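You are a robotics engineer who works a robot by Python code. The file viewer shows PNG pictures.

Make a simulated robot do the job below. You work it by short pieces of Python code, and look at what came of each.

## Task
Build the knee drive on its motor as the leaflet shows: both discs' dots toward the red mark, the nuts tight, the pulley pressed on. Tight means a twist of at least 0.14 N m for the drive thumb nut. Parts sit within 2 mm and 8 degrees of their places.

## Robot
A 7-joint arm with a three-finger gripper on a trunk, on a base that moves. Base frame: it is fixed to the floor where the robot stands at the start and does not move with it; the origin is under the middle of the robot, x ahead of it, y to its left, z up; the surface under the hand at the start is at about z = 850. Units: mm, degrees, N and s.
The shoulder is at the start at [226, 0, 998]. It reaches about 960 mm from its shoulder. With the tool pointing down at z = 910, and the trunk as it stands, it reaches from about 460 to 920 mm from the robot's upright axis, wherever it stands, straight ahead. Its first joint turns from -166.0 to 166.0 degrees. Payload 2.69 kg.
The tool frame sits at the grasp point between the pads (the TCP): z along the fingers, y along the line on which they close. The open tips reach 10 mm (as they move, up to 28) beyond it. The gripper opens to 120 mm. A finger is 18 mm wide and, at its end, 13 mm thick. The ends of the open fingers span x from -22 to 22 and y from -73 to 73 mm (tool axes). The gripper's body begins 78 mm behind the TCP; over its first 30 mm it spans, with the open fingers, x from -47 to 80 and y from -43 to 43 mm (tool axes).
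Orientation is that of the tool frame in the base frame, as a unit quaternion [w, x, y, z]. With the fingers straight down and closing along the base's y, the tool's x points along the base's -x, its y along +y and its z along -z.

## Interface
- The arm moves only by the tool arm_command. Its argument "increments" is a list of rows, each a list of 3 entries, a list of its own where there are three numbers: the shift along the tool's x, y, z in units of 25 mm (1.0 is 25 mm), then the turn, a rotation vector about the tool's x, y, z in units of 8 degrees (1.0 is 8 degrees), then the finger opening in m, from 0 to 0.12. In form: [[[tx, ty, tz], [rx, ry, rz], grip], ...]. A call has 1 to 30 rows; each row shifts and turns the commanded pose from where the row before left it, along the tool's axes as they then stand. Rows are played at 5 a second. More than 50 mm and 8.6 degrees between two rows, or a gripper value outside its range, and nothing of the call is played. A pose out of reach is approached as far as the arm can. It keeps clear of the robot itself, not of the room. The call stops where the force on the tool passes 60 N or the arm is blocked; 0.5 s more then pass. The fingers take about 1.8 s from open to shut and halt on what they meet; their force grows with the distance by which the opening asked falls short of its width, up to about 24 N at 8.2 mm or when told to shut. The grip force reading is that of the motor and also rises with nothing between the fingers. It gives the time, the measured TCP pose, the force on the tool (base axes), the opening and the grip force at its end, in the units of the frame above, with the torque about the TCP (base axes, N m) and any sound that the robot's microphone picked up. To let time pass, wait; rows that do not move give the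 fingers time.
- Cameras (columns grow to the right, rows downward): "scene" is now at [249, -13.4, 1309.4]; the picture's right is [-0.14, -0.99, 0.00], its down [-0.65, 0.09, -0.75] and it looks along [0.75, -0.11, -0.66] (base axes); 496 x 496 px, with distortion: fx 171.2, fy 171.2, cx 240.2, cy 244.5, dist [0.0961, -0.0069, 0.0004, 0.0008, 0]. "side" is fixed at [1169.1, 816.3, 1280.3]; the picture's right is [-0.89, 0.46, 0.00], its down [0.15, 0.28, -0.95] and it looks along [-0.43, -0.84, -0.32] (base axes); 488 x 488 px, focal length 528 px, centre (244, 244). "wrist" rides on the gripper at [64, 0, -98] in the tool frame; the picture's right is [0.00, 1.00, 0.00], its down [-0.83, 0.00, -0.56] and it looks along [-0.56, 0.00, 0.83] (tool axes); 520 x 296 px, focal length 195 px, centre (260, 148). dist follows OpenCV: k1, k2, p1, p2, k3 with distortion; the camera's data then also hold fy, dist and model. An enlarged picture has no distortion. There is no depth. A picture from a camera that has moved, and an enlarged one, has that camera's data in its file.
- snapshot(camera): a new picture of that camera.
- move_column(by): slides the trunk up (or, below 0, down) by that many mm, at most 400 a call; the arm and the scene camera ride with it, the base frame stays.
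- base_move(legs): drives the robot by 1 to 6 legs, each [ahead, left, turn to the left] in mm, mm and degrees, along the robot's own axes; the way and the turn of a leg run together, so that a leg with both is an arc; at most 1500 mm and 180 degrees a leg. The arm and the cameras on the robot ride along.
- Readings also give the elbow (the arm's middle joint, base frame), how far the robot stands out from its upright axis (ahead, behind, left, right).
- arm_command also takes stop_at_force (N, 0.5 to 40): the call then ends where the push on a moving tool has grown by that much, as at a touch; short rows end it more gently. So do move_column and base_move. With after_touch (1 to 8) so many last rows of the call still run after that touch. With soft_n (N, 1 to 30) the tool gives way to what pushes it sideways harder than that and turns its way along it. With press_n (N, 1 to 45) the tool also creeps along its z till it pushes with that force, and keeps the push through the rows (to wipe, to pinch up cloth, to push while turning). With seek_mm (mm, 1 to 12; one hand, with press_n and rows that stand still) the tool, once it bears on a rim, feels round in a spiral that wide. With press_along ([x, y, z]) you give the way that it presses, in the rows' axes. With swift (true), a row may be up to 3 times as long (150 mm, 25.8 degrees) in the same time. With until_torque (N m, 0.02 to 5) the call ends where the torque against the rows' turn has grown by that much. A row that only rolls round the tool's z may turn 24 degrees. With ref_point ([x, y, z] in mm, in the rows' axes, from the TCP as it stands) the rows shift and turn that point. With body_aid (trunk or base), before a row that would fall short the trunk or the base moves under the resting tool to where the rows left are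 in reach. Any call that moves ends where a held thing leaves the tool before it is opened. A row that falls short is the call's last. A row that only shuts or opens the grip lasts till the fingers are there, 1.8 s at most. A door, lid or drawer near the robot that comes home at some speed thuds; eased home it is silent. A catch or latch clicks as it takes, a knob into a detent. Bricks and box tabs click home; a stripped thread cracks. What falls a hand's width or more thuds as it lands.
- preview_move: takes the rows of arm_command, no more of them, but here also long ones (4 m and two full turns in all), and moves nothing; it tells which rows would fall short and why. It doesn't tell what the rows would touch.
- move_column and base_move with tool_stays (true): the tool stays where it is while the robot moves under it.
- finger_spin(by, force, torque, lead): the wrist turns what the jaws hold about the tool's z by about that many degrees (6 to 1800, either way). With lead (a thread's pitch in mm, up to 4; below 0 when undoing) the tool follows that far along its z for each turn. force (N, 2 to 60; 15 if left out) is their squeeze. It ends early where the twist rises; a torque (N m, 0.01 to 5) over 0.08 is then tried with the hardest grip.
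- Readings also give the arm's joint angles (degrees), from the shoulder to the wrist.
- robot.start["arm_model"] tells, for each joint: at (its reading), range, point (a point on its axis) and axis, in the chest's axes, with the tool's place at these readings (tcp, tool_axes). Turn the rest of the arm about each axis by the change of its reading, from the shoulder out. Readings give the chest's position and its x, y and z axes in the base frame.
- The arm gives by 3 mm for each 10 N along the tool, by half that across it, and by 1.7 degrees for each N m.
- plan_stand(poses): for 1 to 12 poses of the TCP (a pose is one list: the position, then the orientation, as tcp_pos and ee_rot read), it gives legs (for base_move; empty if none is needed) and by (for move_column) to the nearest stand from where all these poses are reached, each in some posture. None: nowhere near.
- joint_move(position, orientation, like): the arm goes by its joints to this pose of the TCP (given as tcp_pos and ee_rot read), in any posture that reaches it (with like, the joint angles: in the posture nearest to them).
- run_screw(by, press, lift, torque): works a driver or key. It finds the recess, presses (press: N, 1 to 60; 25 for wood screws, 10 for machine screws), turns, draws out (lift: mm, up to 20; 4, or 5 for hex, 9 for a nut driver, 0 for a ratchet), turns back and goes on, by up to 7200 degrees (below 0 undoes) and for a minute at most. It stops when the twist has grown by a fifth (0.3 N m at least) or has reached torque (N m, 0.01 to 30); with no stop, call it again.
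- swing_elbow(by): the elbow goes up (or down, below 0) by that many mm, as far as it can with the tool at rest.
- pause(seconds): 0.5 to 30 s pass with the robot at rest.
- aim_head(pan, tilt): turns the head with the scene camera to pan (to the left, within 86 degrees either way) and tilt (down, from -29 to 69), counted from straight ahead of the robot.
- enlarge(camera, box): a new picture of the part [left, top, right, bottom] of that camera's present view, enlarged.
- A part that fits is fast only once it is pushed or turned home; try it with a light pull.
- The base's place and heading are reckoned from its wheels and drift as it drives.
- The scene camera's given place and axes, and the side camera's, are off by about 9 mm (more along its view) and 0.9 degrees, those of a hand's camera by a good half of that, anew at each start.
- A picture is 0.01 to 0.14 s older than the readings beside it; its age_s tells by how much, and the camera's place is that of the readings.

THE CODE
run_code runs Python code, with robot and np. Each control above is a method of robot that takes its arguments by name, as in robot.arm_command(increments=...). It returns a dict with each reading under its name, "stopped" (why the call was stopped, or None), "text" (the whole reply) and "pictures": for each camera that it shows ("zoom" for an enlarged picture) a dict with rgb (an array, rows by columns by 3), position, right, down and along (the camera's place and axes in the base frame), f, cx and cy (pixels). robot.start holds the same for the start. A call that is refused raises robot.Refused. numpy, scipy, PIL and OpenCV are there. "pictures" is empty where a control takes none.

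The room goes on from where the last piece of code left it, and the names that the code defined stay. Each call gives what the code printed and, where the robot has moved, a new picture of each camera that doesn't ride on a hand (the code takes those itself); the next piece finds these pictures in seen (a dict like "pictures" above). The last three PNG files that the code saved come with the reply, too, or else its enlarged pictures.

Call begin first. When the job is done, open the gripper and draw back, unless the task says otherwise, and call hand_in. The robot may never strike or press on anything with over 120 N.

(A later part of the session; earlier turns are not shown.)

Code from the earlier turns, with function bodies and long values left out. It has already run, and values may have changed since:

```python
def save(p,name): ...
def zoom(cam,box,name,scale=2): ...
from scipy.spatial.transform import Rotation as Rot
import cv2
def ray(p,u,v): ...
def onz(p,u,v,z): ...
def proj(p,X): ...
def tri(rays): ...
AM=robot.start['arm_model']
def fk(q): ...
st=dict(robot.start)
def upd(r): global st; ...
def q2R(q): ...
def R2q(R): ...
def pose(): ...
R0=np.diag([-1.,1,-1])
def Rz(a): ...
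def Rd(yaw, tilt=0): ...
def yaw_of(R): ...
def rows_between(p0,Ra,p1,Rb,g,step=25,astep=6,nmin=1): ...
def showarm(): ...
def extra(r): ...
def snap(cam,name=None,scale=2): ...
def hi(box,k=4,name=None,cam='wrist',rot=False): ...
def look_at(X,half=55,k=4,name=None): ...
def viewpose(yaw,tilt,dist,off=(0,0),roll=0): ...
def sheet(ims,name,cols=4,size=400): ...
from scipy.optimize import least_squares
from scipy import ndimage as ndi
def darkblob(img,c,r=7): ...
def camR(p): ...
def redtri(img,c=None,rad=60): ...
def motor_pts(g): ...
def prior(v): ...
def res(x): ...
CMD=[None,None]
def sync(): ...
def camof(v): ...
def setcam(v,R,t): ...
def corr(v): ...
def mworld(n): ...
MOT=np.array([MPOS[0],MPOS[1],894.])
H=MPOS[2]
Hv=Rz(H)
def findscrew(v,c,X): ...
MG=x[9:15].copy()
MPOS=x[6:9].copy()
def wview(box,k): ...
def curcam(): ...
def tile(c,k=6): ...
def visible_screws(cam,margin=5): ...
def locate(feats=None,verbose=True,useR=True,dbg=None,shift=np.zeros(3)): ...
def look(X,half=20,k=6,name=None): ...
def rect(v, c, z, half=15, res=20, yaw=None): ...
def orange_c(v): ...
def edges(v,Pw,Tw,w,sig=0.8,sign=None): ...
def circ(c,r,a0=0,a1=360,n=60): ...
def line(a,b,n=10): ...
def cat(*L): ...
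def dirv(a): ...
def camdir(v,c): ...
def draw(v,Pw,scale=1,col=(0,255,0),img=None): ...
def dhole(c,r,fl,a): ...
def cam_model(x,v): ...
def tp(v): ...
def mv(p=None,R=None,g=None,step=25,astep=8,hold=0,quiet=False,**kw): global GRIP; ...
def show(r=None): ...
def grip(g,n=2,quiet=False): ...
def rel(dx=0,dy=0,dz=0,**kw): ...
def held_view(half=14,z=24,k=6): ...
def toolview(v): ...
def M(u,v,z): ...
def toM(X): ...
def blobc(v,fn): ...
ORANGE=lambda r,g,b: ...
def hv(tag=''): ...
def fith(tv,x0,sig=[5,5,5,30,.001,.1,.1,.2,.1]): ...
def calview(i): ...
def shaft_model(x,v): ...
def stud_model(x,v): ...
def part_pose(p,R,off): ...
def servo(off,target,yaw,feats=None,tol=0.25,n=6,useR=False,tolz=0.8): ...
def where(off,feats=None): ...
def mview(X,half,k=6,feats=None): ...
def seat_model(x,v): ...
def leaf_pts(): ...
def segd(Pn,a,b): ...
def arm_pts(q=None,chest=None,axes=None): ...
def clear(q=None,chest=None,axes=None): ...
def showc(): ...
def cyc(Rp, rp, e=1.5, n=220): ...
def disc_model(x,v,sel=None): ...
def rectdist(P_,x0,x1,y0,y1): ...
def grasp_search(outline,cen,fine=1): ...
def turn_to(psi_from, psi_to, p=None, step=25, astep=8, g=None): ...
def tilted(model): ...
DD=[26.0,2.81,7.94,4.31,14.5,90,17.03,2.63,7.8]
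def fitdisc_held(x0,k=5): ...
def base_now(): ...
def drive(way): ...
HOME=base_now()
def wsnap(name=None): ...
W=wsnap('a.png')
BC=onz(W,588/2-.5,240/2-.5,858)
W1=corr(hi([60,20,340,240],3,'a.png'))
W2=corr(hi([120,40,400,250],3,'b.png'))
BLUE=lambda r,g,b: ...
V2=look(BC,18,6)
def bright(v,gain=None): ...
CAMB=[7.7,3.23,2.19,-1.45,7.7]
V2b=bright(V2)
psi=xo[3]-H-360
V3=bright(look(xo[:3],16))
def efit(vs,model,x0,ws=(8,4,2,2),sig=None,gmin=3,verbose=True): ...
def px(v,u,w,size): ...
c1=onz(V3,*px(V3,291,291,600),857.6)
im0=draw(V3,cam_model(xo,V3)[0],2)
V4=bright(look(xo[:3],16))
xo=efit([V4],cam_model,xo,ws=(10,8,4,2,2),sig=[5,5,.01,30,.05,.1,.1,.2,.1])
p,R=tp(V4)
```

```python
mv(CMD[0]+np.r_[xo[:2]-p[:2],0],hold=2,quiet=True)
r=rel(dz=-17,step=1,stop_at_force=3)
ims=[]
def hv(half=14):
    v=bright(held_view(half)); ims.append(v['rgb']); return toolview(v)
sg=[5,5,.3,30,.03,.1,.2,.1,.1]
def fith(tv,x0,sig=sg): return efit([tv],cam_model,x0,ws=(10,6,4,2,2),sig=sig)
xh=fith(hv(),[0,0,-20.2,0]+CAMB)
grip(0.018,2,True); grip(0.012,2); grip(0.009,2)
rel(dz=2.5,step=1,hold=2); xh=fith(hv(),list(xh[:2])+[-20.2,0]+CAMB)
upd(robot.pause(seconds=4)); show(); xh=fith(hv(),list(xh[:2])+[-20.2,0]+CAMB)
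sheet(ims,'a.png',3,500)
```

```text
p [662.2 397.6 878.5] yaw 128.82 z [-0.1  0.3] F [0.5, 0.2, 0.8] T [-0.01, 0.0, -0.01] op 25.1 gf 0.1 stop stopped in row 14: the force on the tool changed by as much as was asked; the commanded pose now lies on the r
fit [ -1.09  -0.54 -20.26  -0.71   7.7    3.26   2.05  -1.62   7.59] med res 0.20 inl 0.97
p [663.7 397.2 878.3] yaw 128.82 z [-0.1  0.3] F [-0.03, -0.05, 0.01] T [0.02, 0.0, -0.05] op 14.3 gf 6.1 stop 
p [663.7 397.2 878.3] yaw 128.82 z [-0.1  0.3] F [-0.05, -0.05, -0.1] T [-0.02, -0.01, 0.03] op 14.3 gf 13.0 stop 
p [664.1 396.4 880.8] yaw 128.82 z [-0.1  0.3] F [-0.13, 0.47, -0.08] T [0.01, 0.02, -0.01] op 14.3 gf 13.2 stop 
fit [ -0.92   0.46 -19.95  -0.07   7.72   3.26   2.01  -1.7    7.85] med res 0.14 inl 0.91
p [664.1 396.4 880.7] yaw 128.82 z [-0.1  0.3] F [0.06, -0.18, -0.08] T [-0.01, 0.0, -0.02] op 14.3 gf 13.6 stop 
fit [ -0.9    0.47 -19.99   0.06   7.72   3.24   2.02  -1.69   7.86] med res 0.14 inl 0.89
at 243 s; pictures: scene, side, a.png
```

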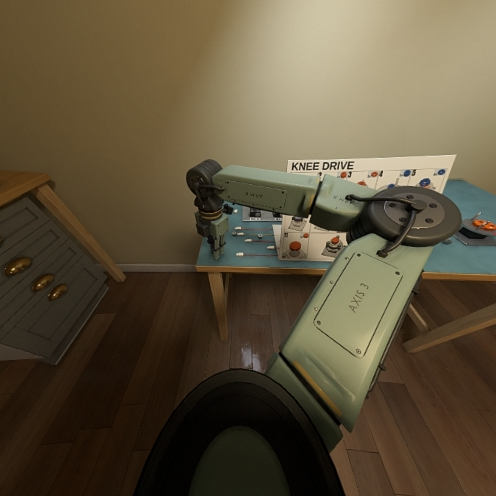

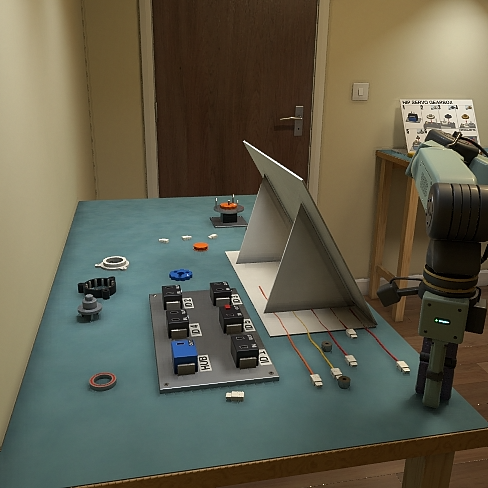

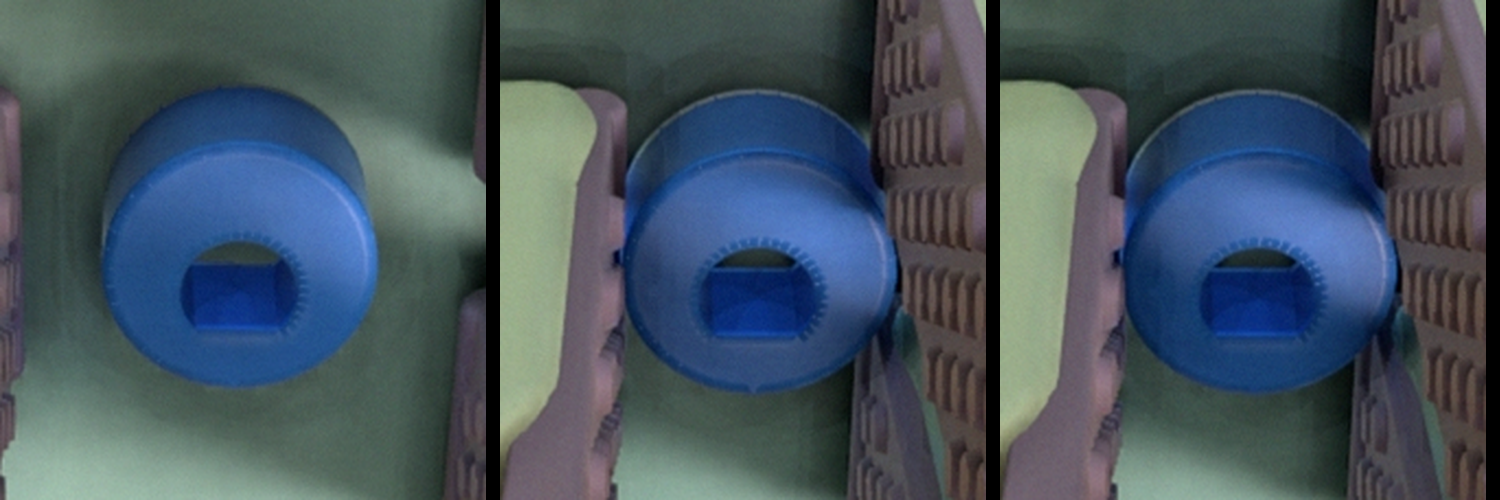

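```python
def trel(dx=0,dy=0,dz=0,**kw): return mv(CMD[0]+CMD[1]@R0@np.array([dx,dy,dz],float),**kw)
r=rel(dz=-5,step=.7,stop_at_force=3)
grip(0.019,2,True); ims=[]
for i in range(5):
    xh=fith(hv(),list(xh[:2])+[-20.1,0]+CAMB)
    if abs(xh[0]+.3)<.25: break
    rel(dz=1.5,quiet=True,hold=1); trel((xh[0]+.3)*.8,0,0,quiet=True,hold=1); rel(dz=-4,step=.7,stop_at_force=3,quiet=True)
grip(0.012,2); grip(0.009,2)
rel(dz=2.5,step=1,hold=2); xh=fith(hv(),list(xh[:2])+[-20.1,0]+CAMB)
upd(robot.pause(seconds=6)); show(); xh=fith(hv(),list(xh[:2])+[-20.1,0]+CAMB)
sheet(ims[-3:],'a.png',3,500)
```

```text
p [663.8 397.  877.7] yaw 128.82 z [-0.1  0.3] F [0.3, 0.6, -0.3] T [-0.01, 0.02, -0.01] op 14.3 gf 13.0 stop stopped in row 7: the force on the tool changed by as much as was asked; the commanded pose now lies on the ro
fit [ -0.66   0.49 -20.13  -0.24   7.71   3.27   2.01  -1.64   7.48] med res 0.17 inl 0.95
p [663.2 397.2 878.1] yaw 128.82 z [-0.2  0.2] F [0.5, 0.0, 1.1] T [0.01, -0.01, 0.02] op 18.8 gf 0.0 stop stopped in row 5: the force on the tool changed by as much as was asked; the commanded pose now lies on the ro
fit [ -0.59   0.39 -20.01   0.     7.72   3.28   2.59  -1.65   7.55] med res 0.16 inl 0.95
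p [663.9 396.6 878.8] yaw 128.82 z [-0.1  0.3] F [-0.2, -0.4, 1.1] T [0.02, 0.03, 0.0] op 18.8 gf 0.0 stop stopped in row 6: the force on the tool changed by as much as was asked; the commanded pose now lies on the ro
fit [ -0.54   0.34 -20.05  -0.63   7.71   3.26   2.04  -1.62   7.6 ] med res 0.17 inl 0.97
p [663.9 396.6 878.8] yaw 128.82 z [-0.1  0.3] F [-0.06, 0.06, 0.24] T [0.01, -0.04, 0.01] op 14.2 gf 5.8 stop 
p [663.9 396.6 878.8] yaw 128.82 z [-0.1  0.3] F [0.08, 0.43, 0.1] T [-0.01, -0.02, 0.01] op 14.2 gf 12.5 stop 
p [664.9 397.  880.2] yaw 128.82 z [-0.1  0.3] F [0.02, -0.32, -0.51] T [0.0, 0.0, -0.01] op 14.2 gf 12.6 stop 
fit [ -0.78   0.49 -19.81   1.41   7.72   3.28   1.98  -1.72   7.93] med res 0.18 inl 0.91
p [664.9 397.  880.1] yaw 128.82 z [-0.1  0.3] F [-0.02, -0.1, -0.02] T [-0.01, 0.0, 0.01] op 14.2 gf 13.3 stop 
fit [ -0.79   0.49 -19.76   1.28   7.73   3.28   2.01  -1.71   7.89] med res 0.18 inl 0.95
at 260 s; pictures: scene, side, a.png
```

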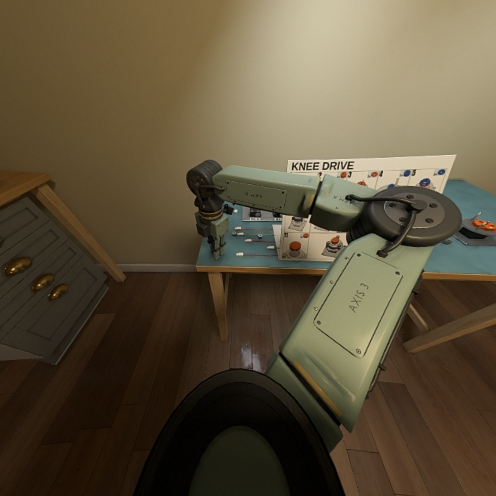

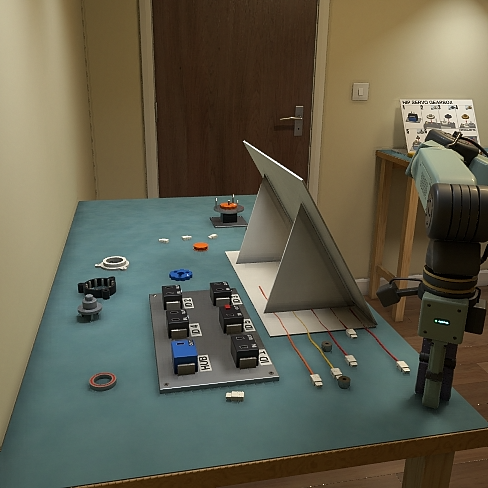

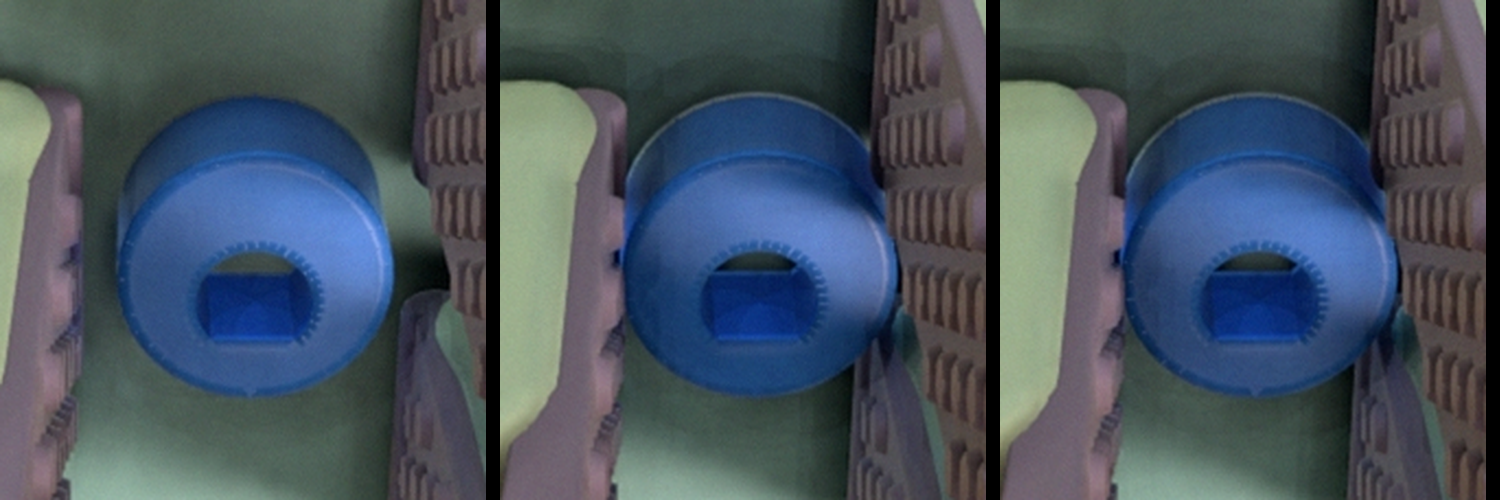

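```python
grip(0.0098,1,True)
rel(dz=15,step=4,quiet=True); rel(dz=60,step=12,quiet=True)
b=base_now()
turn_to(-217,-91,M(b[0]+605,b[1]+30,1005),step=12,astep=6); showc()
drive([(b[0],HOME[1],0)]); 
W=wsnap('a.png')
drive([(HOME[0],HOME[1],0)])
W=wsnap('b.png')
```

```text
p [ 601.8  350.9 1004.2] yaw -105.37 z [-0.  -0.3] F [0.1, 0.2, -0.8] T [-0.02, 0.01, 0.0] op 14.2 gf 13.1 stop 
clear upper,fore,hand,fingers,cam [302. 236. 187. 153. 195.] elbow M [-323.  517. 1126.] q [58.2, 108.3, -62.6, 114.2, -61.3, 105.9, -24.1]
base [-762.18  -27.15   -0.11] tcp M [-156.57   -4.94 1002.9 ] op 14.2 13.5 None
base [-603.98  -31.41   -0.41] tcp M [   1.81   -8.32 1004.4 ] op 14.2 12.8 None
at 277 s; pictures: scene, side, a.png, b.png
```

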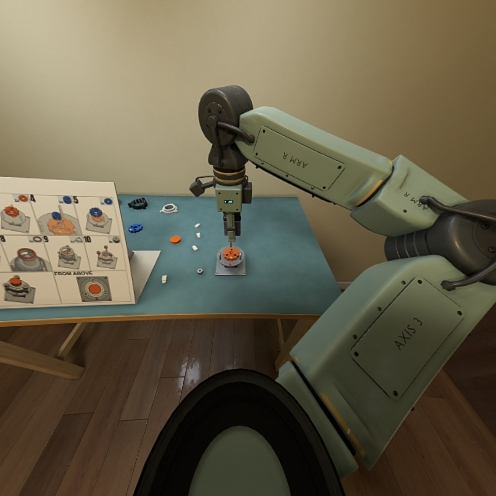

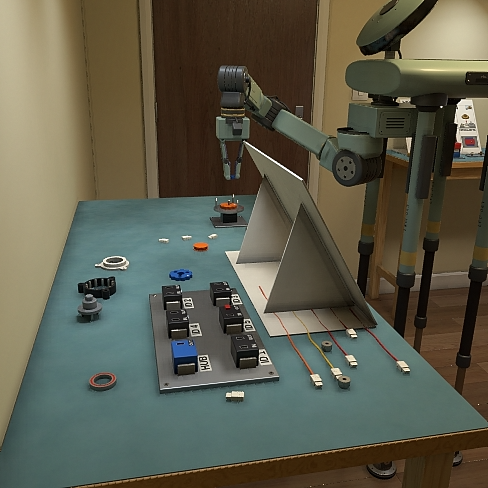

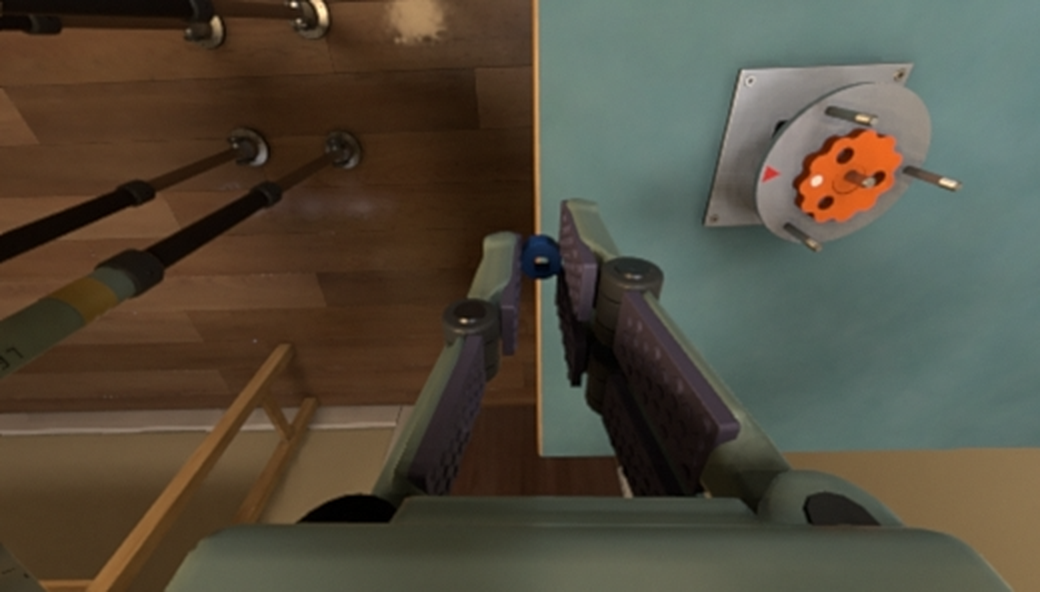

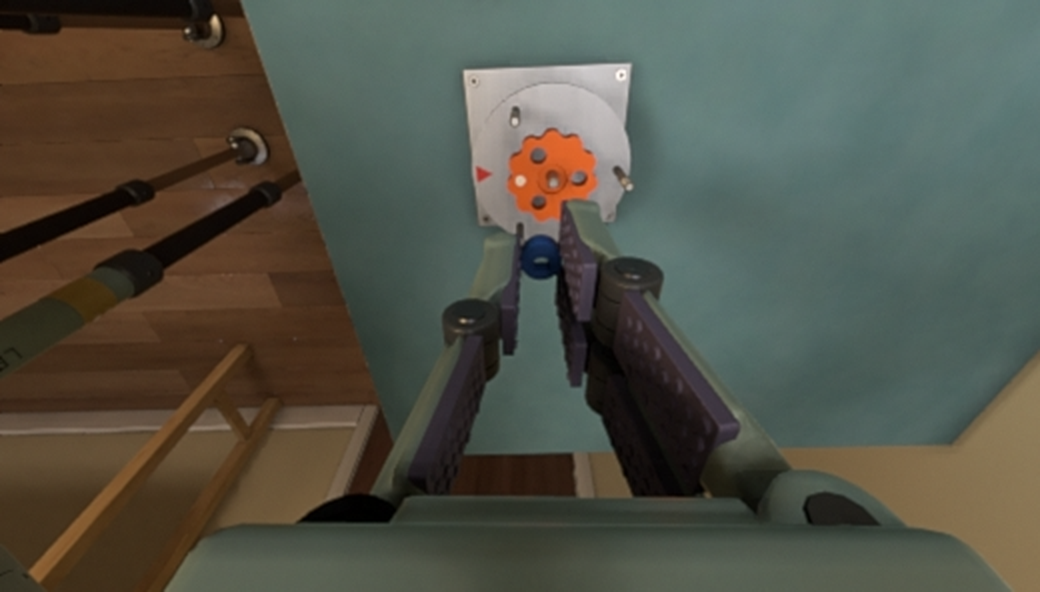

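```python
def setM(x_,y_,a):
    global H,Hv,MOT
    MPOS[:]=[x_,y_,a]; H=a; Hv=Rz(a); MOT=np.array([x_,y_,894.])
def refind(feats=None,rng=35,name=None):
    feats=feats or visible_screws(curcam())[:2]
    cam=curcam(); cs=np.array([proj(cam,mworld(n)+d) for n in feats for d in ([rng,rng,0],[-rng,rng,0],[rng,-rng,0],[-rng,-rng,0])])
    box=[int(max(0,cs[:,0].min())),int(max(0,cs[:,1].min())),int(min(520,cs[:,0].max())),int(min(296,cs[:,1].max()))]
    v=corr(hi(box,4)); res_=4; half=100
    im=np.log(rect(v,MPOS,856,half,res_).astype(np.float32).mean(2)+10)
    g1=cv2.GaussianBlur(im,(0,0),.6*res_)
    ring=np.min([np.roll(g1,(int(round(2.1*res_*np.sin(t))),int(round(2.1*res_*np.cos(t)))),(0,1)) for t in np.linspace(0,2*np.pi,10,endpoint=False)],0)
    sc=np.clip(ring-g1,0,.6); sc=cv2.dilate(sc,np.ones((3,3))); mp=motor_pts(MG); best=(-1,)
    for da in np.arange(-4,4.01,.4):
        tot=1
        for n in feats:
            q=Rz(da)@mp[n]; tot=tot*np.roll(sc,(int(round(q[0]*res_)),int(round(q[1]*res_))),(0,1))
        c=half*res_; w=tot[c-rng*res_:c+rng*res_,c-rng*res_:c+rng*res_]; iy,ix=np.unravel_index(np.argmax(w),w.shape)
        if w.max()>best[0]: best=(w.max(),rng-(iy+.5)/res_,rng-(ix+.5)/res_,da)
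    print('  coarse',np.array(best))
    X=M(best[1],best[2],0); setM(X[0],X[1],MPOS[2]+best[3])
    Pts=[]
    for n in feats:
        t=tile(proj(curcam(),mworld(n))); c=findscrew(t,proj(t,mworld(n)),mworld(n)); Pts.append(onz(t,*c,856))
    Pts=np.array(Pts); Q=np.array([mp[n] for n in feats]); d=Pts[1]-Pts[0]; q=Q[1]-Q[0]
    a=(np.degrees(np.arctan2(d[1],d[0])-np.arctan2(q[1],q[0]))+180)%360-180; X=Pts.mean(0)-Rz(a)@Q.mean(0)
    setM(X[0],X[1],a); print('  motor',MPOS,'screw distance',np.linalg.norm(d))
refind(['S1','S2'])
mv(M(0,0,962),Rd(H-90-1),step=12,hold=3)
refind(['S1','S2'],8)
ims=[]; xh=fith(hv(),list(xh[:2])+[-20.0,0]+CAMB)
off=np.array([xh[0],xh[1],xh[2]-7.8])+1.6*dirv(xh[3])
p,R=servo(off,M(0,0,918),H-90-xh[3],tol=.35,n=5)
V=bright(held_view(22,24)); sheet([ims[0],V['rgb']],'a.png',2,600)
```

```text
coarse [ 0.36 10.62 -0.62 -0.4 ]
  motor [ 555.59 -475.75  -14.1 ] screw distance 83.8668705564993
p [ 554.6 -475.4  962. ] yaw -105.44 z [0.1 0.2] F [0.35, 0.05, -0.01] T [-0.02, 0.02, 0.01] op 14.2 gf 13.1 stop 
  coarse [ 0.36 -0.38  0.38 -0.8 ]
  motor [ 555.17 -475.4   -14.06] screw distance 83.73401444610413
fit [ -0.37   0.53 -20.24   0.51   7.66   3.3    2.04  -1.48   7.73] med res 0.18 inl 0.89
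  servo err (M axes) [ -0.53   0.99 -16.11] yaw err 0.70 tilt [0.09 0.23]
  servo err (M axes) [ 0.15  0.12 -0.27] yaw err -0.29 tilt [-0.14 -0.33]
at 280 s; pictures: scene, side, a.png
```

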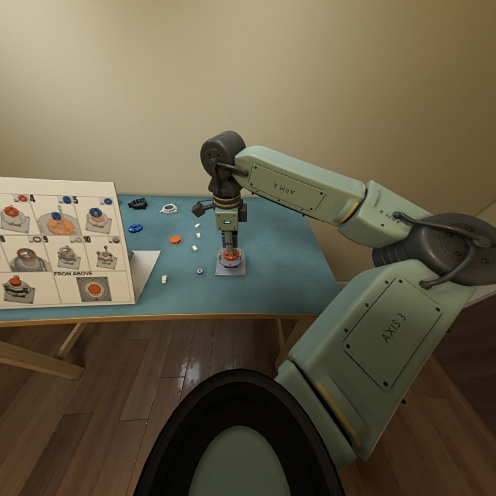

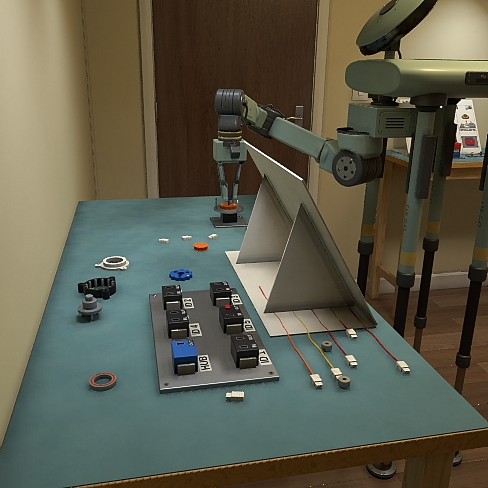

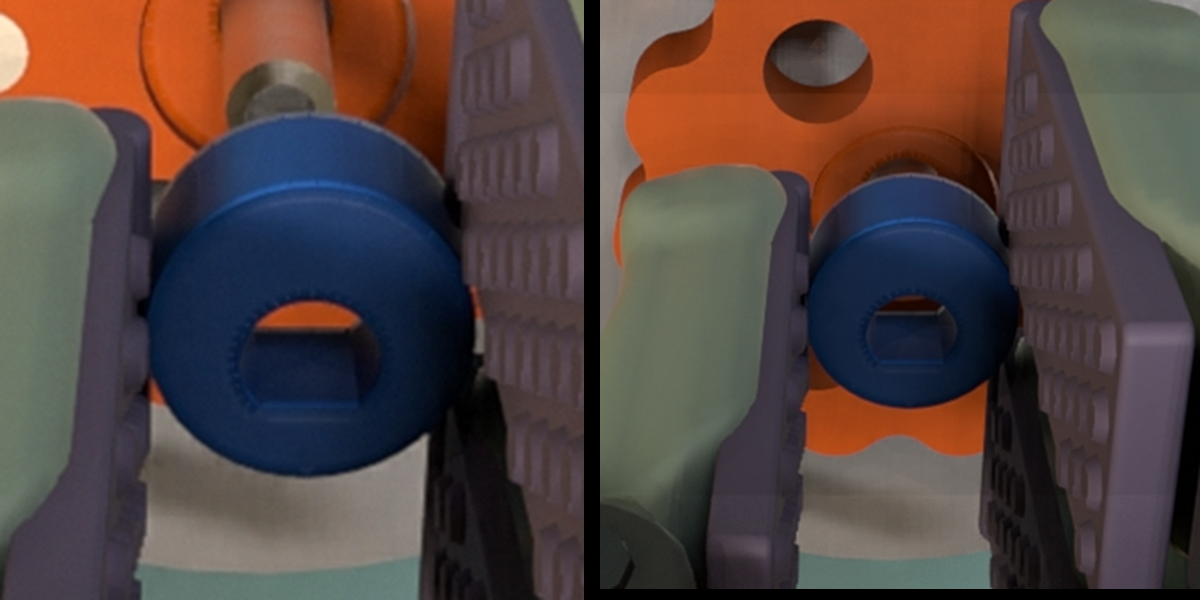

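```python
r=rel(dz=-8,step=.7,stop_at_force=4,hold=2); X=where(off)
if not r['stopped']:
    r=rel(dz=903.0-X[2],step=.7,stop_at_force=3,hold=3); X=where(off)
V=bright(held_view(22,24)); sheet([V['rgb']],'a.png',1,700)
zoom('side',[210,180,250,220],'c.png',1.5);
```

```text
p [ 555.4 -475.2  936.6] yaw -104.29 z [-0.1 -0.4] F [0.27, -0.04, 0.16] T [-0.02, 0.04, 0.03] op 14.2 gf 12.3 stop 
  part at [ -0.03  -0.01 909.83] yaw-H -90.23 tilt [-0.11 -0.38]
p [ 556.6 -474.7  930.6] yaw -104.29 z [-0.1 -0.4] F [-0.2, -0.24, 0.2] T [-0.01, -0.01, -0.02] op 14.2 gf 13.4 stop 
  part at [  0.16   0.06 902.62] yaw-H -90.24 tilt [-0.12 -0.29]
at 286 s; pictures: scene, side, a.png, c.png
```

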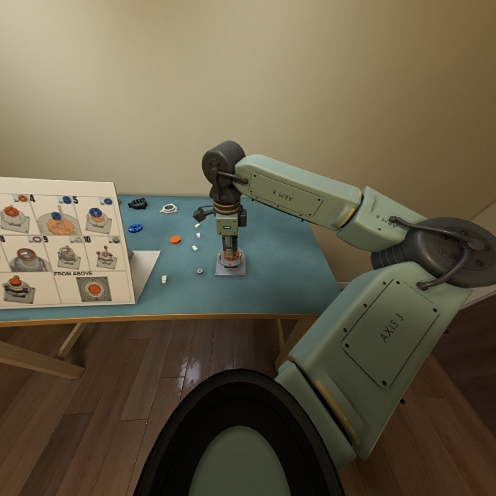

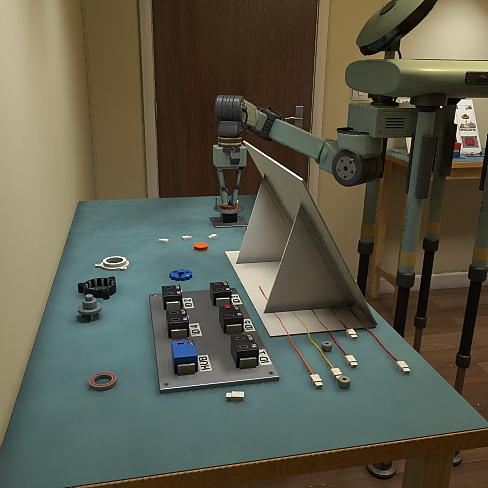

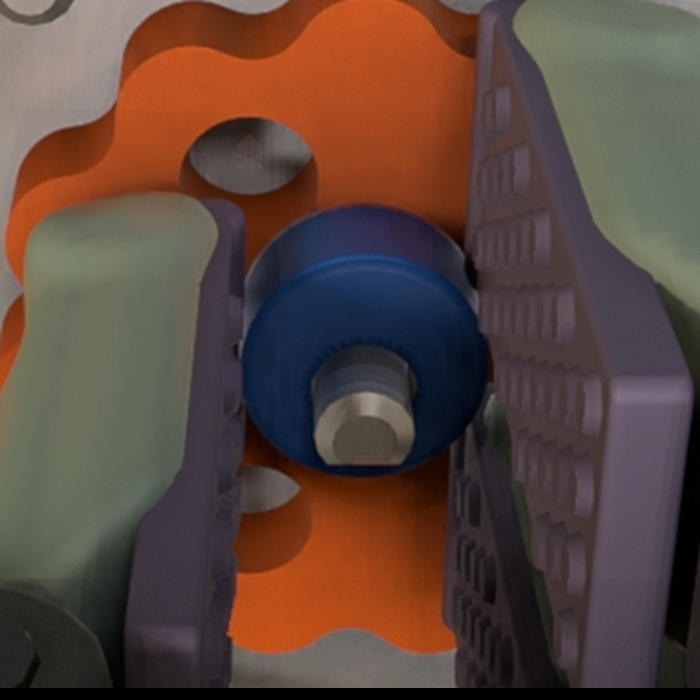

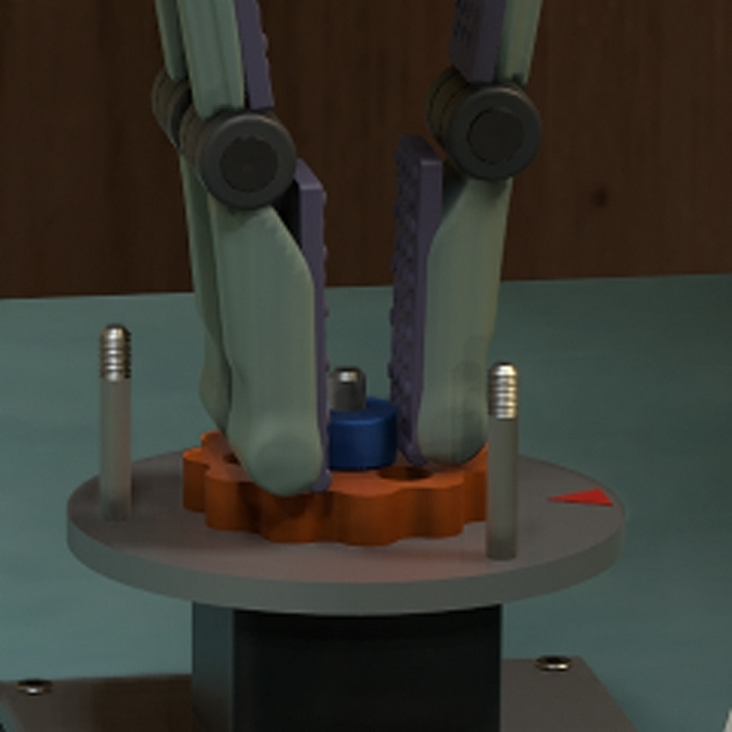

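```python
rel(dz=0.6,quiet=True); grip(0.021,2); rel(dz=12,step=4,quiet=True); rel(dz=25,step=10,quiet=True); grip(0.07,2,True)
Va=mview(M(0,0,900),32,5)
mv(M(0,0,968),Rd(H),hold=3); Vb=mview(M(0,0,900),32,5)
c=M(0.2,-1.8,901.9)
def disc_outer(x,v):
    c=np.array(x[:3]); Q=Rz(x[3]+90); P_,T_=cyc(x[4],2.82); return cat((P_@Q.T+c,T_@Q.T),circ(c+17*dirv(x[3]),2.63,n=20))
xod=efit([Va,Vb],disc_outer,[c[0],c[1],c[2],H+180,25.9],sig=[5,5,5,10,1]); print(toM(xod[:3]),(xod[3]-H)%360)
xc2=efit([bright(Va,1.5),bright(Vb,1.5)],seat_model,[0,1.5,910,7.7,7.7],sig=[2,2,3,.1,.2])
sheet([draw(v,np.r_[disc_outer(xod,v)[0],seat_model(xc2,v)[0]],2) for v in (Va,Vb)],'a.png',2,700)
# model-based search of stands
LO,HI_=np.array(AM['range']).T
def ik(pt,Rt,chest,A,q0,w=0.02):
    def f(q):
        t,R,_=fk(q); return np.r_[chest+A@t-pt,Rot.from_matrix((A@R).T@Rt).as_rotvec()*200,(q-q0)*w]
    s=least_squares(f,np.clip(q0,LO+1,HI_-1),bounds=(LO,HI_),max_nfev=40); return s.x,np.linalg.norm(s.fun[:6])
def stand(u,v,a,z=998):
    A=Rz(H+a); return M(u,v,z)+A@[125,0,0],A
for b in [(-605,-30,0),(-520,-30,0),(-510,-100,0),(-510,-150,0),(-510,-150,20),(-510,-200,25),(-510,-100,-20)]:
    ch,A=stand(*b); q,e=ik(M(176,374,878),Rd(H-180),ch,A,np.array([0,105,-90,55,-78,100,40.]))
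    print(b,q.round(),'%.1f'%e,clear(q,ch,A.T).round(),toM(arm_pts(q,ch,A.T)[2][3]).round())
```

```text
p [ 556.6 -474.7  931. ] yaw -104.29 z [-0.1 -0.4] F [0.08, -0.06, 0.16] T [-0.03, -0.02, -0.01] op 20.8 gf 0.1 stop 
p [ 555.3 -476.7  966.3] yaw -14.01 z [ 0.2 -0. ] F [-0.41, 0.3, -0.14] T [-0.07, 0.01, 0.04] op 70.0 gf 0.0 stop 
fit [ 554.98 -477.26  901.81  165.91   25.85] med res 0.15 inl 0.97
[  0.27  -1.84 901.81] 179.97088344587266
fit [  0.2    1.37 910.08   7.74   7.47] med res 0.14 inl 0.95
(-605, -30, 0) [-15. 101. -93.  42. -80.  96.  57.] 0.0 [154.  64. 149. 120. 155.] [ -47.   93. 1067.]
(-520, -30, 0) [ -5. 104. -91.  70. -77.  94.  75.] 0.0 [211. 115. 149. 120. 155.] [  51.   36. 1082.]
(-510, -100, 0) [-18. 102. -92.  55. -78.  95.  73.] 0.0 [205. 110. 149. 120. 155.] [  39.   41. 1074.]
(-510, -150, 0) [-31. 101. -94.  35. -81.  97.  66.] 0.0 [182.  91. 149. 120. 155.] [   1.   61. 1065.]
(-510, -150, 20) [  7. 103. -92.  59. -78.  95.  72.] 0.0 [203. 108. 149. 120. 155.] [  35.   43. 1076.]
(-510, -200, 25) [  4. 102. -93.  47. -79.  96.  68.] 0.0 [188.  95. 149. 120. 155.] [  10.   56. 1070.]
(-510, -100, -20) [ -64.  100. -102.   11.  -77.   96.   55.] 8.3 [156.  57. 143. 117. 150.] [ -65.   93. 1055.]
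at 294 s; pictures: scene, side, a.png
```

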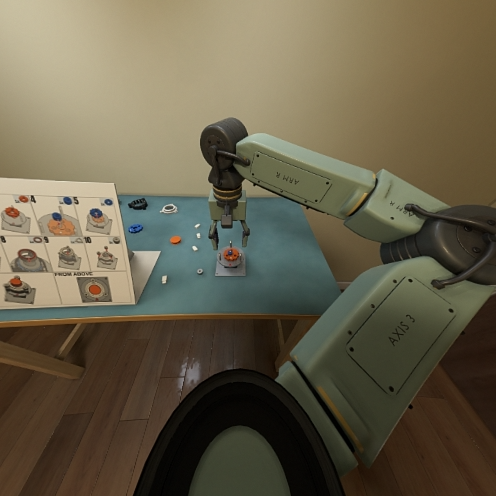

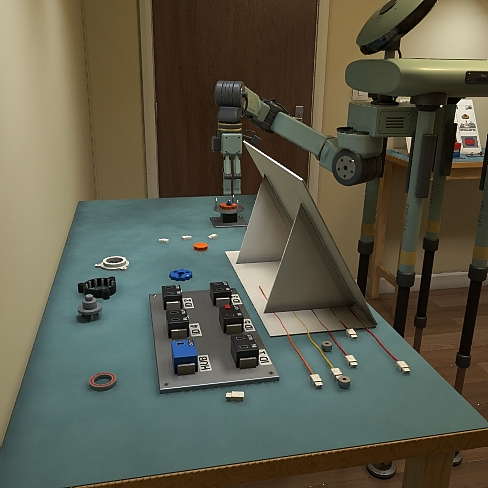

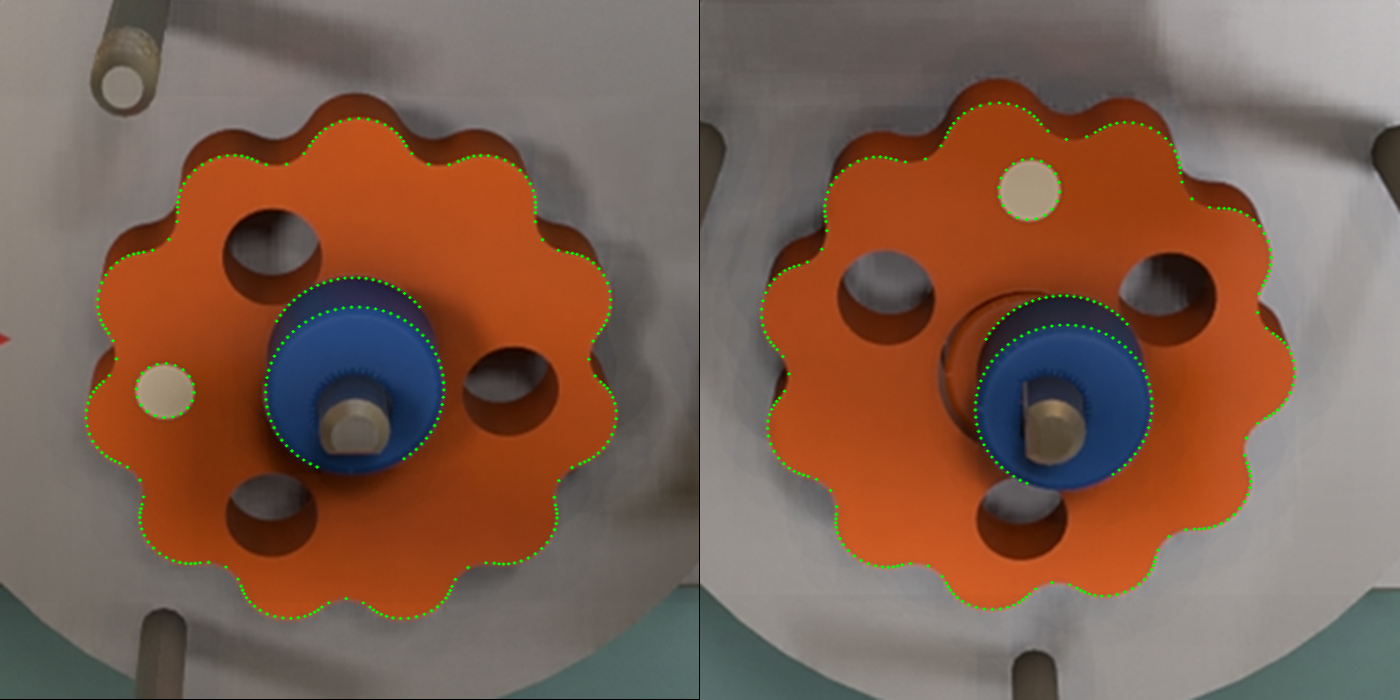

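```python
mv(M(0,0,1000),hold=1,quiet=True)
drive([(-510,-30,0)])
def safe_mv(p,R=None,seg=60,lim=(85,80,85,45,50),**kw):
    p0,Ra=CMD[0].copy(),CMD[1].copy(); R=Ra if R is None else R; p=np.array(p,float)
    rv=Rot.from_matrix(R@Ra.T).as_rotvec(); n=int(max(1,np.ceil(np.linalg.norm(p-p0)/seg),np.ceil(np.degrees(np.linalg.norm(rv))/30)))
    for i in range(1,n+1):
        pi,Ri=p0+(p-p0)*i/n,Rot.from_rotvec(rv*i/n).as_matrix()@Ra
        ch,A=np.array(st['chest position']),np.array(st['chest axes']).T
        q,e=ik(pi,Ri,ch,A,np.array(st['joint angles'])); c=clear(q)
        if np.any(c<lim) or e>3: print('  predicted tight',c.round(),'ik err %.1f'%e,q.round()); showc(); return False
        r=mv(pi,Ri,quiet=True,**kw)
        if r['stopped']: return False
        if np.any(clear()<lim): print('  tight'); showc(); return False
    show(); showc(); return True
safe_mv(M(200,150,990),Rd(H-60)) and safe_mv(M(200,300,960),Rd(H-150)) and safe_mv(M(190,372,945),Rd(H-180))
mv(hold=2,quiet=True)
W=wsnap('b.png')
```

```text
base [-512.36  -28.24    0.16] tcp M [103.08   3.86 999.2 ] op 70.0 0.2 None
p [ 786.5 -377.6  990.2] yaw -74.31 z [-0.3  0.1] F [0.0, 0.2, -0.8] T [-0.02, -0.03, -0.02] op 70.0 gf 0.1 stop 
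clear upper,fore,hand,fingers,cam [339. 226. 200. 207. 143.] elbow M [  19. -153. 1156.] q [28.7, 114.9, -81.0, 88.9, -64.7, 98.9, -55.6]
p [ 823.6 -231.6  958.2] yaw -164.02 z [-0.2 -0. ] F [1.0, 0.3, -0.1] T [0.01, 0.01, 0.04] op 70.0 gf 0.1 stop 
clear upper,fore,hand,fingers,cam [267. 159. 177. 163. 187.] elbow M [  51.  -24. 1139.] q [5.3, 112.9, -89.3, 74.3, -67.9, 96.8, 40.4]
p [ 830.  -159.5  944. ] yaw 165.64 z [-0.1 -0.2] F [0.0, -0.1, 0.0] T [0.0, -0.02, -0.02] op 70.0 gf 0.1 stop 
clear upper,fore,hand,fingers,cam [199. 123. 167. 148. 184.] elbow M [  44.   46. 1134.] q [-6.7, 112.7, -95.5, 64.5, -67.1, 95.3, 71.3]
at 305 s; pictures: scene, side, b.png
```

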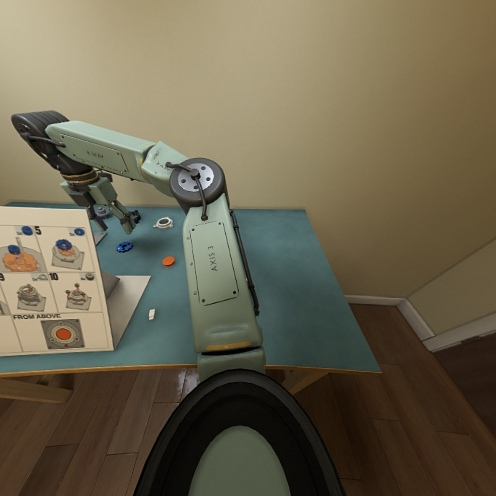

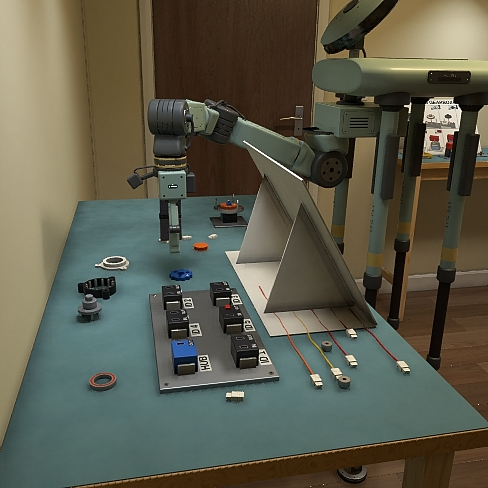

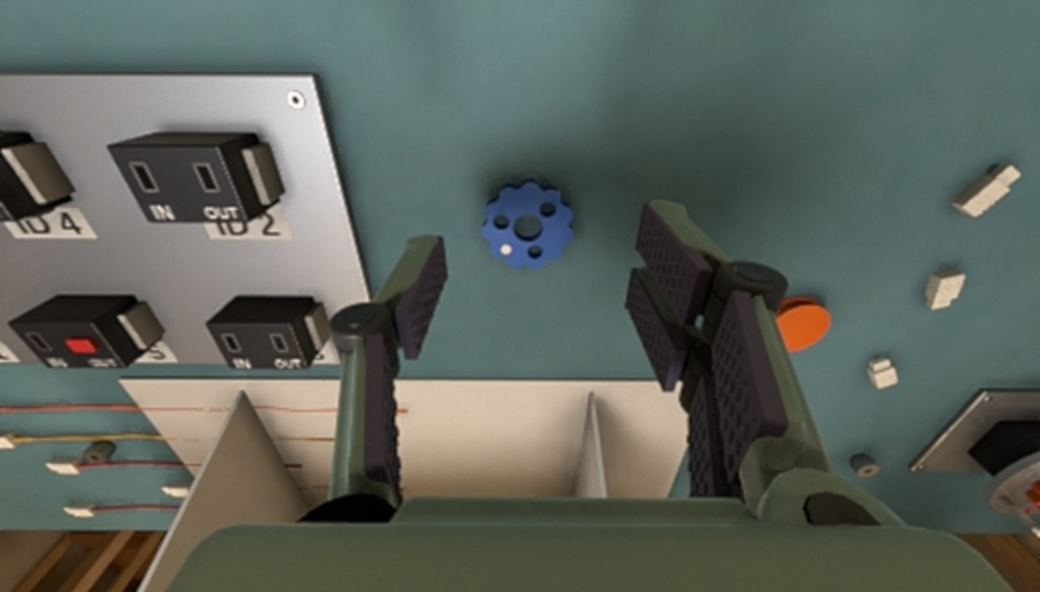

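```python
c0=onz(W,528/2-.5,228/2-.5,858); print(toM(c0))
D1=bright(look(c0,34,6))
def whitedot(v,c,z):
    im=rect(v,c,z,22,8).astype(float); g=ndi.gaussian_filter(im.min(2),8); iy,ix=np.unravel_index(np.argmax(g),g.shape)
    return np.degrees(np.arctan2(22-(ix+.5)/8,22-(iy+.5)/8))
a0=whitedot(D1,c0,858); print(a0)
res_=[]
for ph in (90,-90):
    d=list(DD); d[5]=ph
    xd=efit([D1],disc_model,[c0[0],c0[1],858,H+a0]+d,ws=(12,8,4,2,2),sig=[5,5,.01,10,1,1,1,1,1,3,1,1,1]); res_.append(xd)
sheet([draw(D1,disc_model(x_,D1)[0],2) for x_ in res_],'a.png',2,750)
```

```text
[175.82 376.53 858.  ]
139.37635038948417
fit [ 816.15 -153.14  858.    122.11   25.84    2.79    7.91    4.3    14.45  106.35   17.      2.65    7.66] med res 0.09 inl 1.00
fit [ 816.15 -153.14  858.    122.11   25.85    2.8     7.91    4.3    14.45  -90.01   16.99    2.65    7.66] med res 0.10 inl 1.00
at 305 s; pictures: a.png
```

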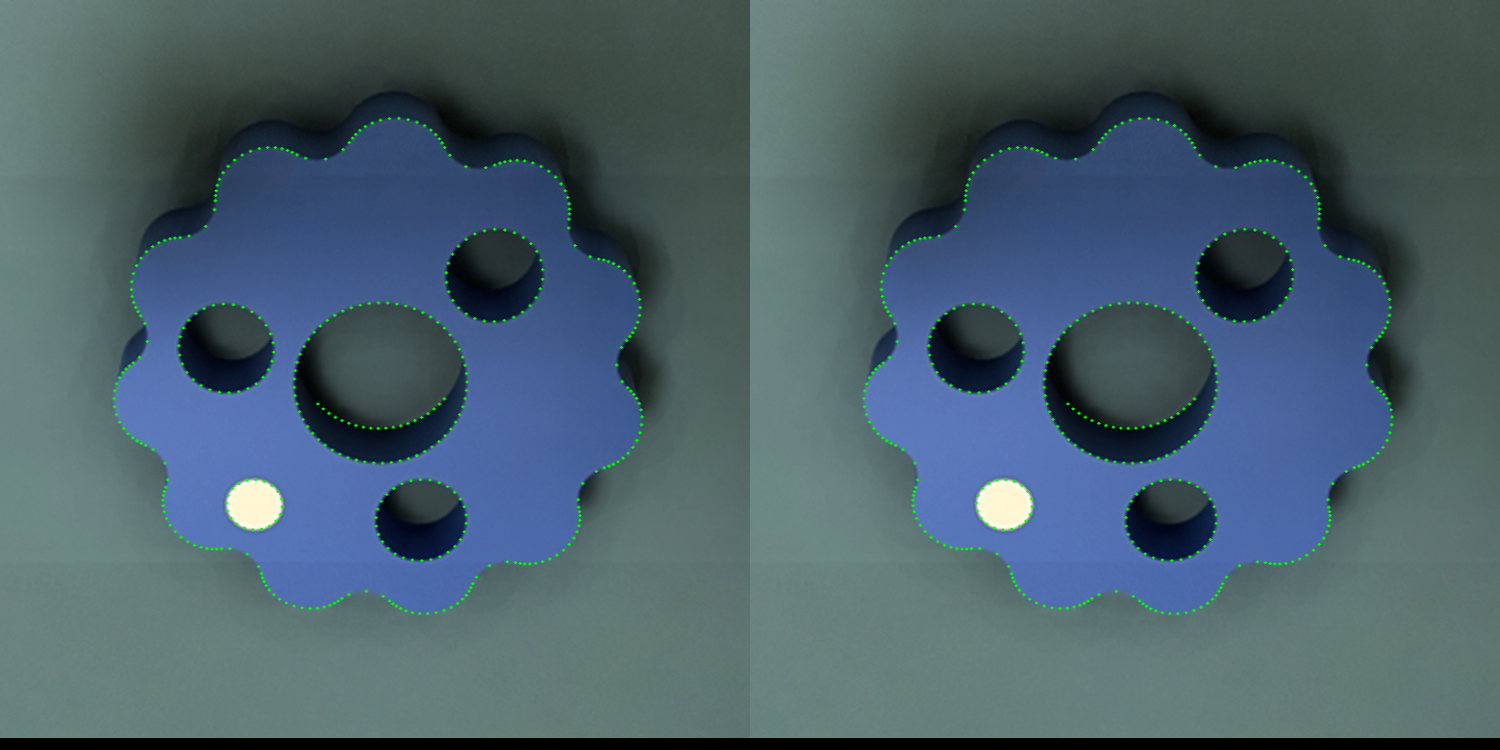

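```python
xd=res_[1]; DD=[25.87,2.81,7.93,4.31,14.46,-90,17.0,2.64,7.7]
OL=cyc(26,2.81,n=2200)[0]@Rz(90).T
G=grasp_search(OL,np.array([0.2,1.4,0]),.5)
for o in G[:12]: print(np.array(o))
```

```text
[  7.19  -8.5    9.29   2.65   2.92  24.51 -24.48]
[  6.95  -8.     9.29   2.86   2.71  24.48 -24.5 ]
[  6.91  73.    -9.29  -2.98  -2.59  24.46 -24.52]
[  6.72  -7.5    9.29   3.     2.57  24.46 -24.52]
[  6.61  73.5   -9.29  -2.84  -2.73  24.48 -24.5 ]
[  6.27  74.    -9.25  -2.63  -2.86  24.51 -24.47]
[  5.71 -56.5   -9.29  -2.54  -3.04  24.53 -24.45]
[  5.46 -57.    -9.29  -2.67  -2.9   24.5  -24.48]
[  5.2  -57.5   -9.29  -2.88  -2.69  24.48 -24.5 ]
[  4.94 -58.    -9.29  -3.02  -2.56  24.45 -24.53]
[  4.02 107.     3.71  -2.59  -2.98  24.52 -24.46]
[   3.89 -138.5     9.29    2.96    2.61   24.46  -24.52]
at 305 s; pictures: none, as the robot has not moved
```

```python
psi_place=-8.2; hx=9.3; DS=[.1,.01,.1,.1,.05,.01,.1,.1,.2]
psi=psi_place-(180-(xd[3]-H)); print(psi)
tgt=xd[:3]+hx*dirv(H+psi); tgt[2]=925
grip(0.06,1,True)
ok=safe_mv(tgt,Rd(H+psi)); mv(hold=2,quiet=True)
assert ok
for dz in (-33,0):
    D2=bright(look(xd[:3],33,5))
    xd=efit([D2],disc_model,list(xd[:4])+DD,ws=(16,8,4,2,2),sig=[5,5,.01,10]+DS)
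    p,R=tp(D2); psi=psi_place-(180-(xd[3]-H)); tgt=xd[:3]+hx*dirv(H+psi); print('disc in hand frame',R0@R.T@(xd[:3]-p),(xd[3]-yaw_of(R))%360,'want',-hx,(180-psi_place)%360)
    dR=Rd(H+psi)@R.T
    mv(CMD[0]+np.r_[(tgt-p)[:2],dz],dR@CMD[1],step=10,hold=3); showc()
grip(0.054,2,True)
r=rel(dz=-20,step=1,stop_at_force=3)
ims=[]
def fitdisc_held(x0,k=5):
    p,R=pose(); v=bright(look(p+R@R0@np.array(x0[:3]),31,k)); tv=toolview(v)
    x=efit([tv],tilted(disc_model),list(x0[:4])+DD+list(x0[-2:]),ws=(14,8,4,2,2),sig=[5,5,5,10,.001,.001,.1,.1,.001,.001,.1,.1,.2,5,5],verbose=False)
    ims.append(draw(tv,tilted(disc_model)(x,tv)[0]))
    print('  held disc',x[:4],'tilt',x[-2:]); return x
xh=fitdisc_held([-9.3,0,-20,188.2,0,0]); sheet(ims,'a.png',1,700)
```

```text
-52.029326859081735
p [ 820.9 -162.2  923.9] yaw -65.66 z [-0.1  0.1] F [0.5, 0.2, 0.0] T [0.0, 0.0, 0.0] op 59.9 gf 0.1 stop 
clear upper,fore,hand,fingers,cam [214. 122. 158. 133. 128.] elbow M [  60.   33. 1097.] q [-4.4, 105.5, -86.4, 69.7, -76.6, 98.7, -52.5]
fit [ 816.73 -153.31  858.    122.02   25.85    2.81    7.91    4.31   14.45  -90.     16.91    2.64    7.6 ] med res 0.06 inl 1.00
disc in hand frame [ -9.03  -0.48 -66.19] 188.03829591463034 want -9.3 188.2
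p [ 819.1 -162.2  891.2] yaw -66.01 z [ 0.1 -0.1] F [-0.1, 0.0, -0.13] T [0.0, 0.01, 0.0] op 59.9 gf 0.1 stop 
clear upper,fore,hand,fingers,cam [222. 124. 157. 125. 117.] elbow M [  65.   28. 1081.] q [-3.4, 103.1, -87.9, 72.5, -78.1, 95.9, -51.4]
fit [ 815.67 -153.42  858.    122.02   25.84    2.81    7.92    4.33   14.44  -90.     16.92    2.63    7.69] med res 0.08 inl 1.00
disc in hand frame [ -9.89   0.58 -32.9 ] 188.04048196773556 want -9.3 188.2
p [ 821.5 -161.8  890.4] yaw -66.49 z [-0.5  0.1] F [-0.25, -0.03, 0.03] T [-0.02, 0.02, 0.02] op 59.9 gf 0.0 stop 
clear upper,fore,hand,fingers,cam [220. 125. 158. 125. 118.] elbow M [  65.   30. 1081.] q [-3.7, 103.0, -87.9, 71.8, -77.8, 96.2, -51.2]
p [ 820.6 -161.2  877.7] yaw -66.49 z [-0.5  0.1] F [0.3, -0.4, 0.5] T [0.0, -0.03, -0.01] op 53.9 gf 0.0 stop stopped in row 16: the force on the tool changed by as much as was asked; the commanded pose now lies on the r
  held disc [ -8.75  -0.35 -20.22 188.56] tilt [ 0.39 -0.18]
at 320 s; pictures: scene, side, a.png
```

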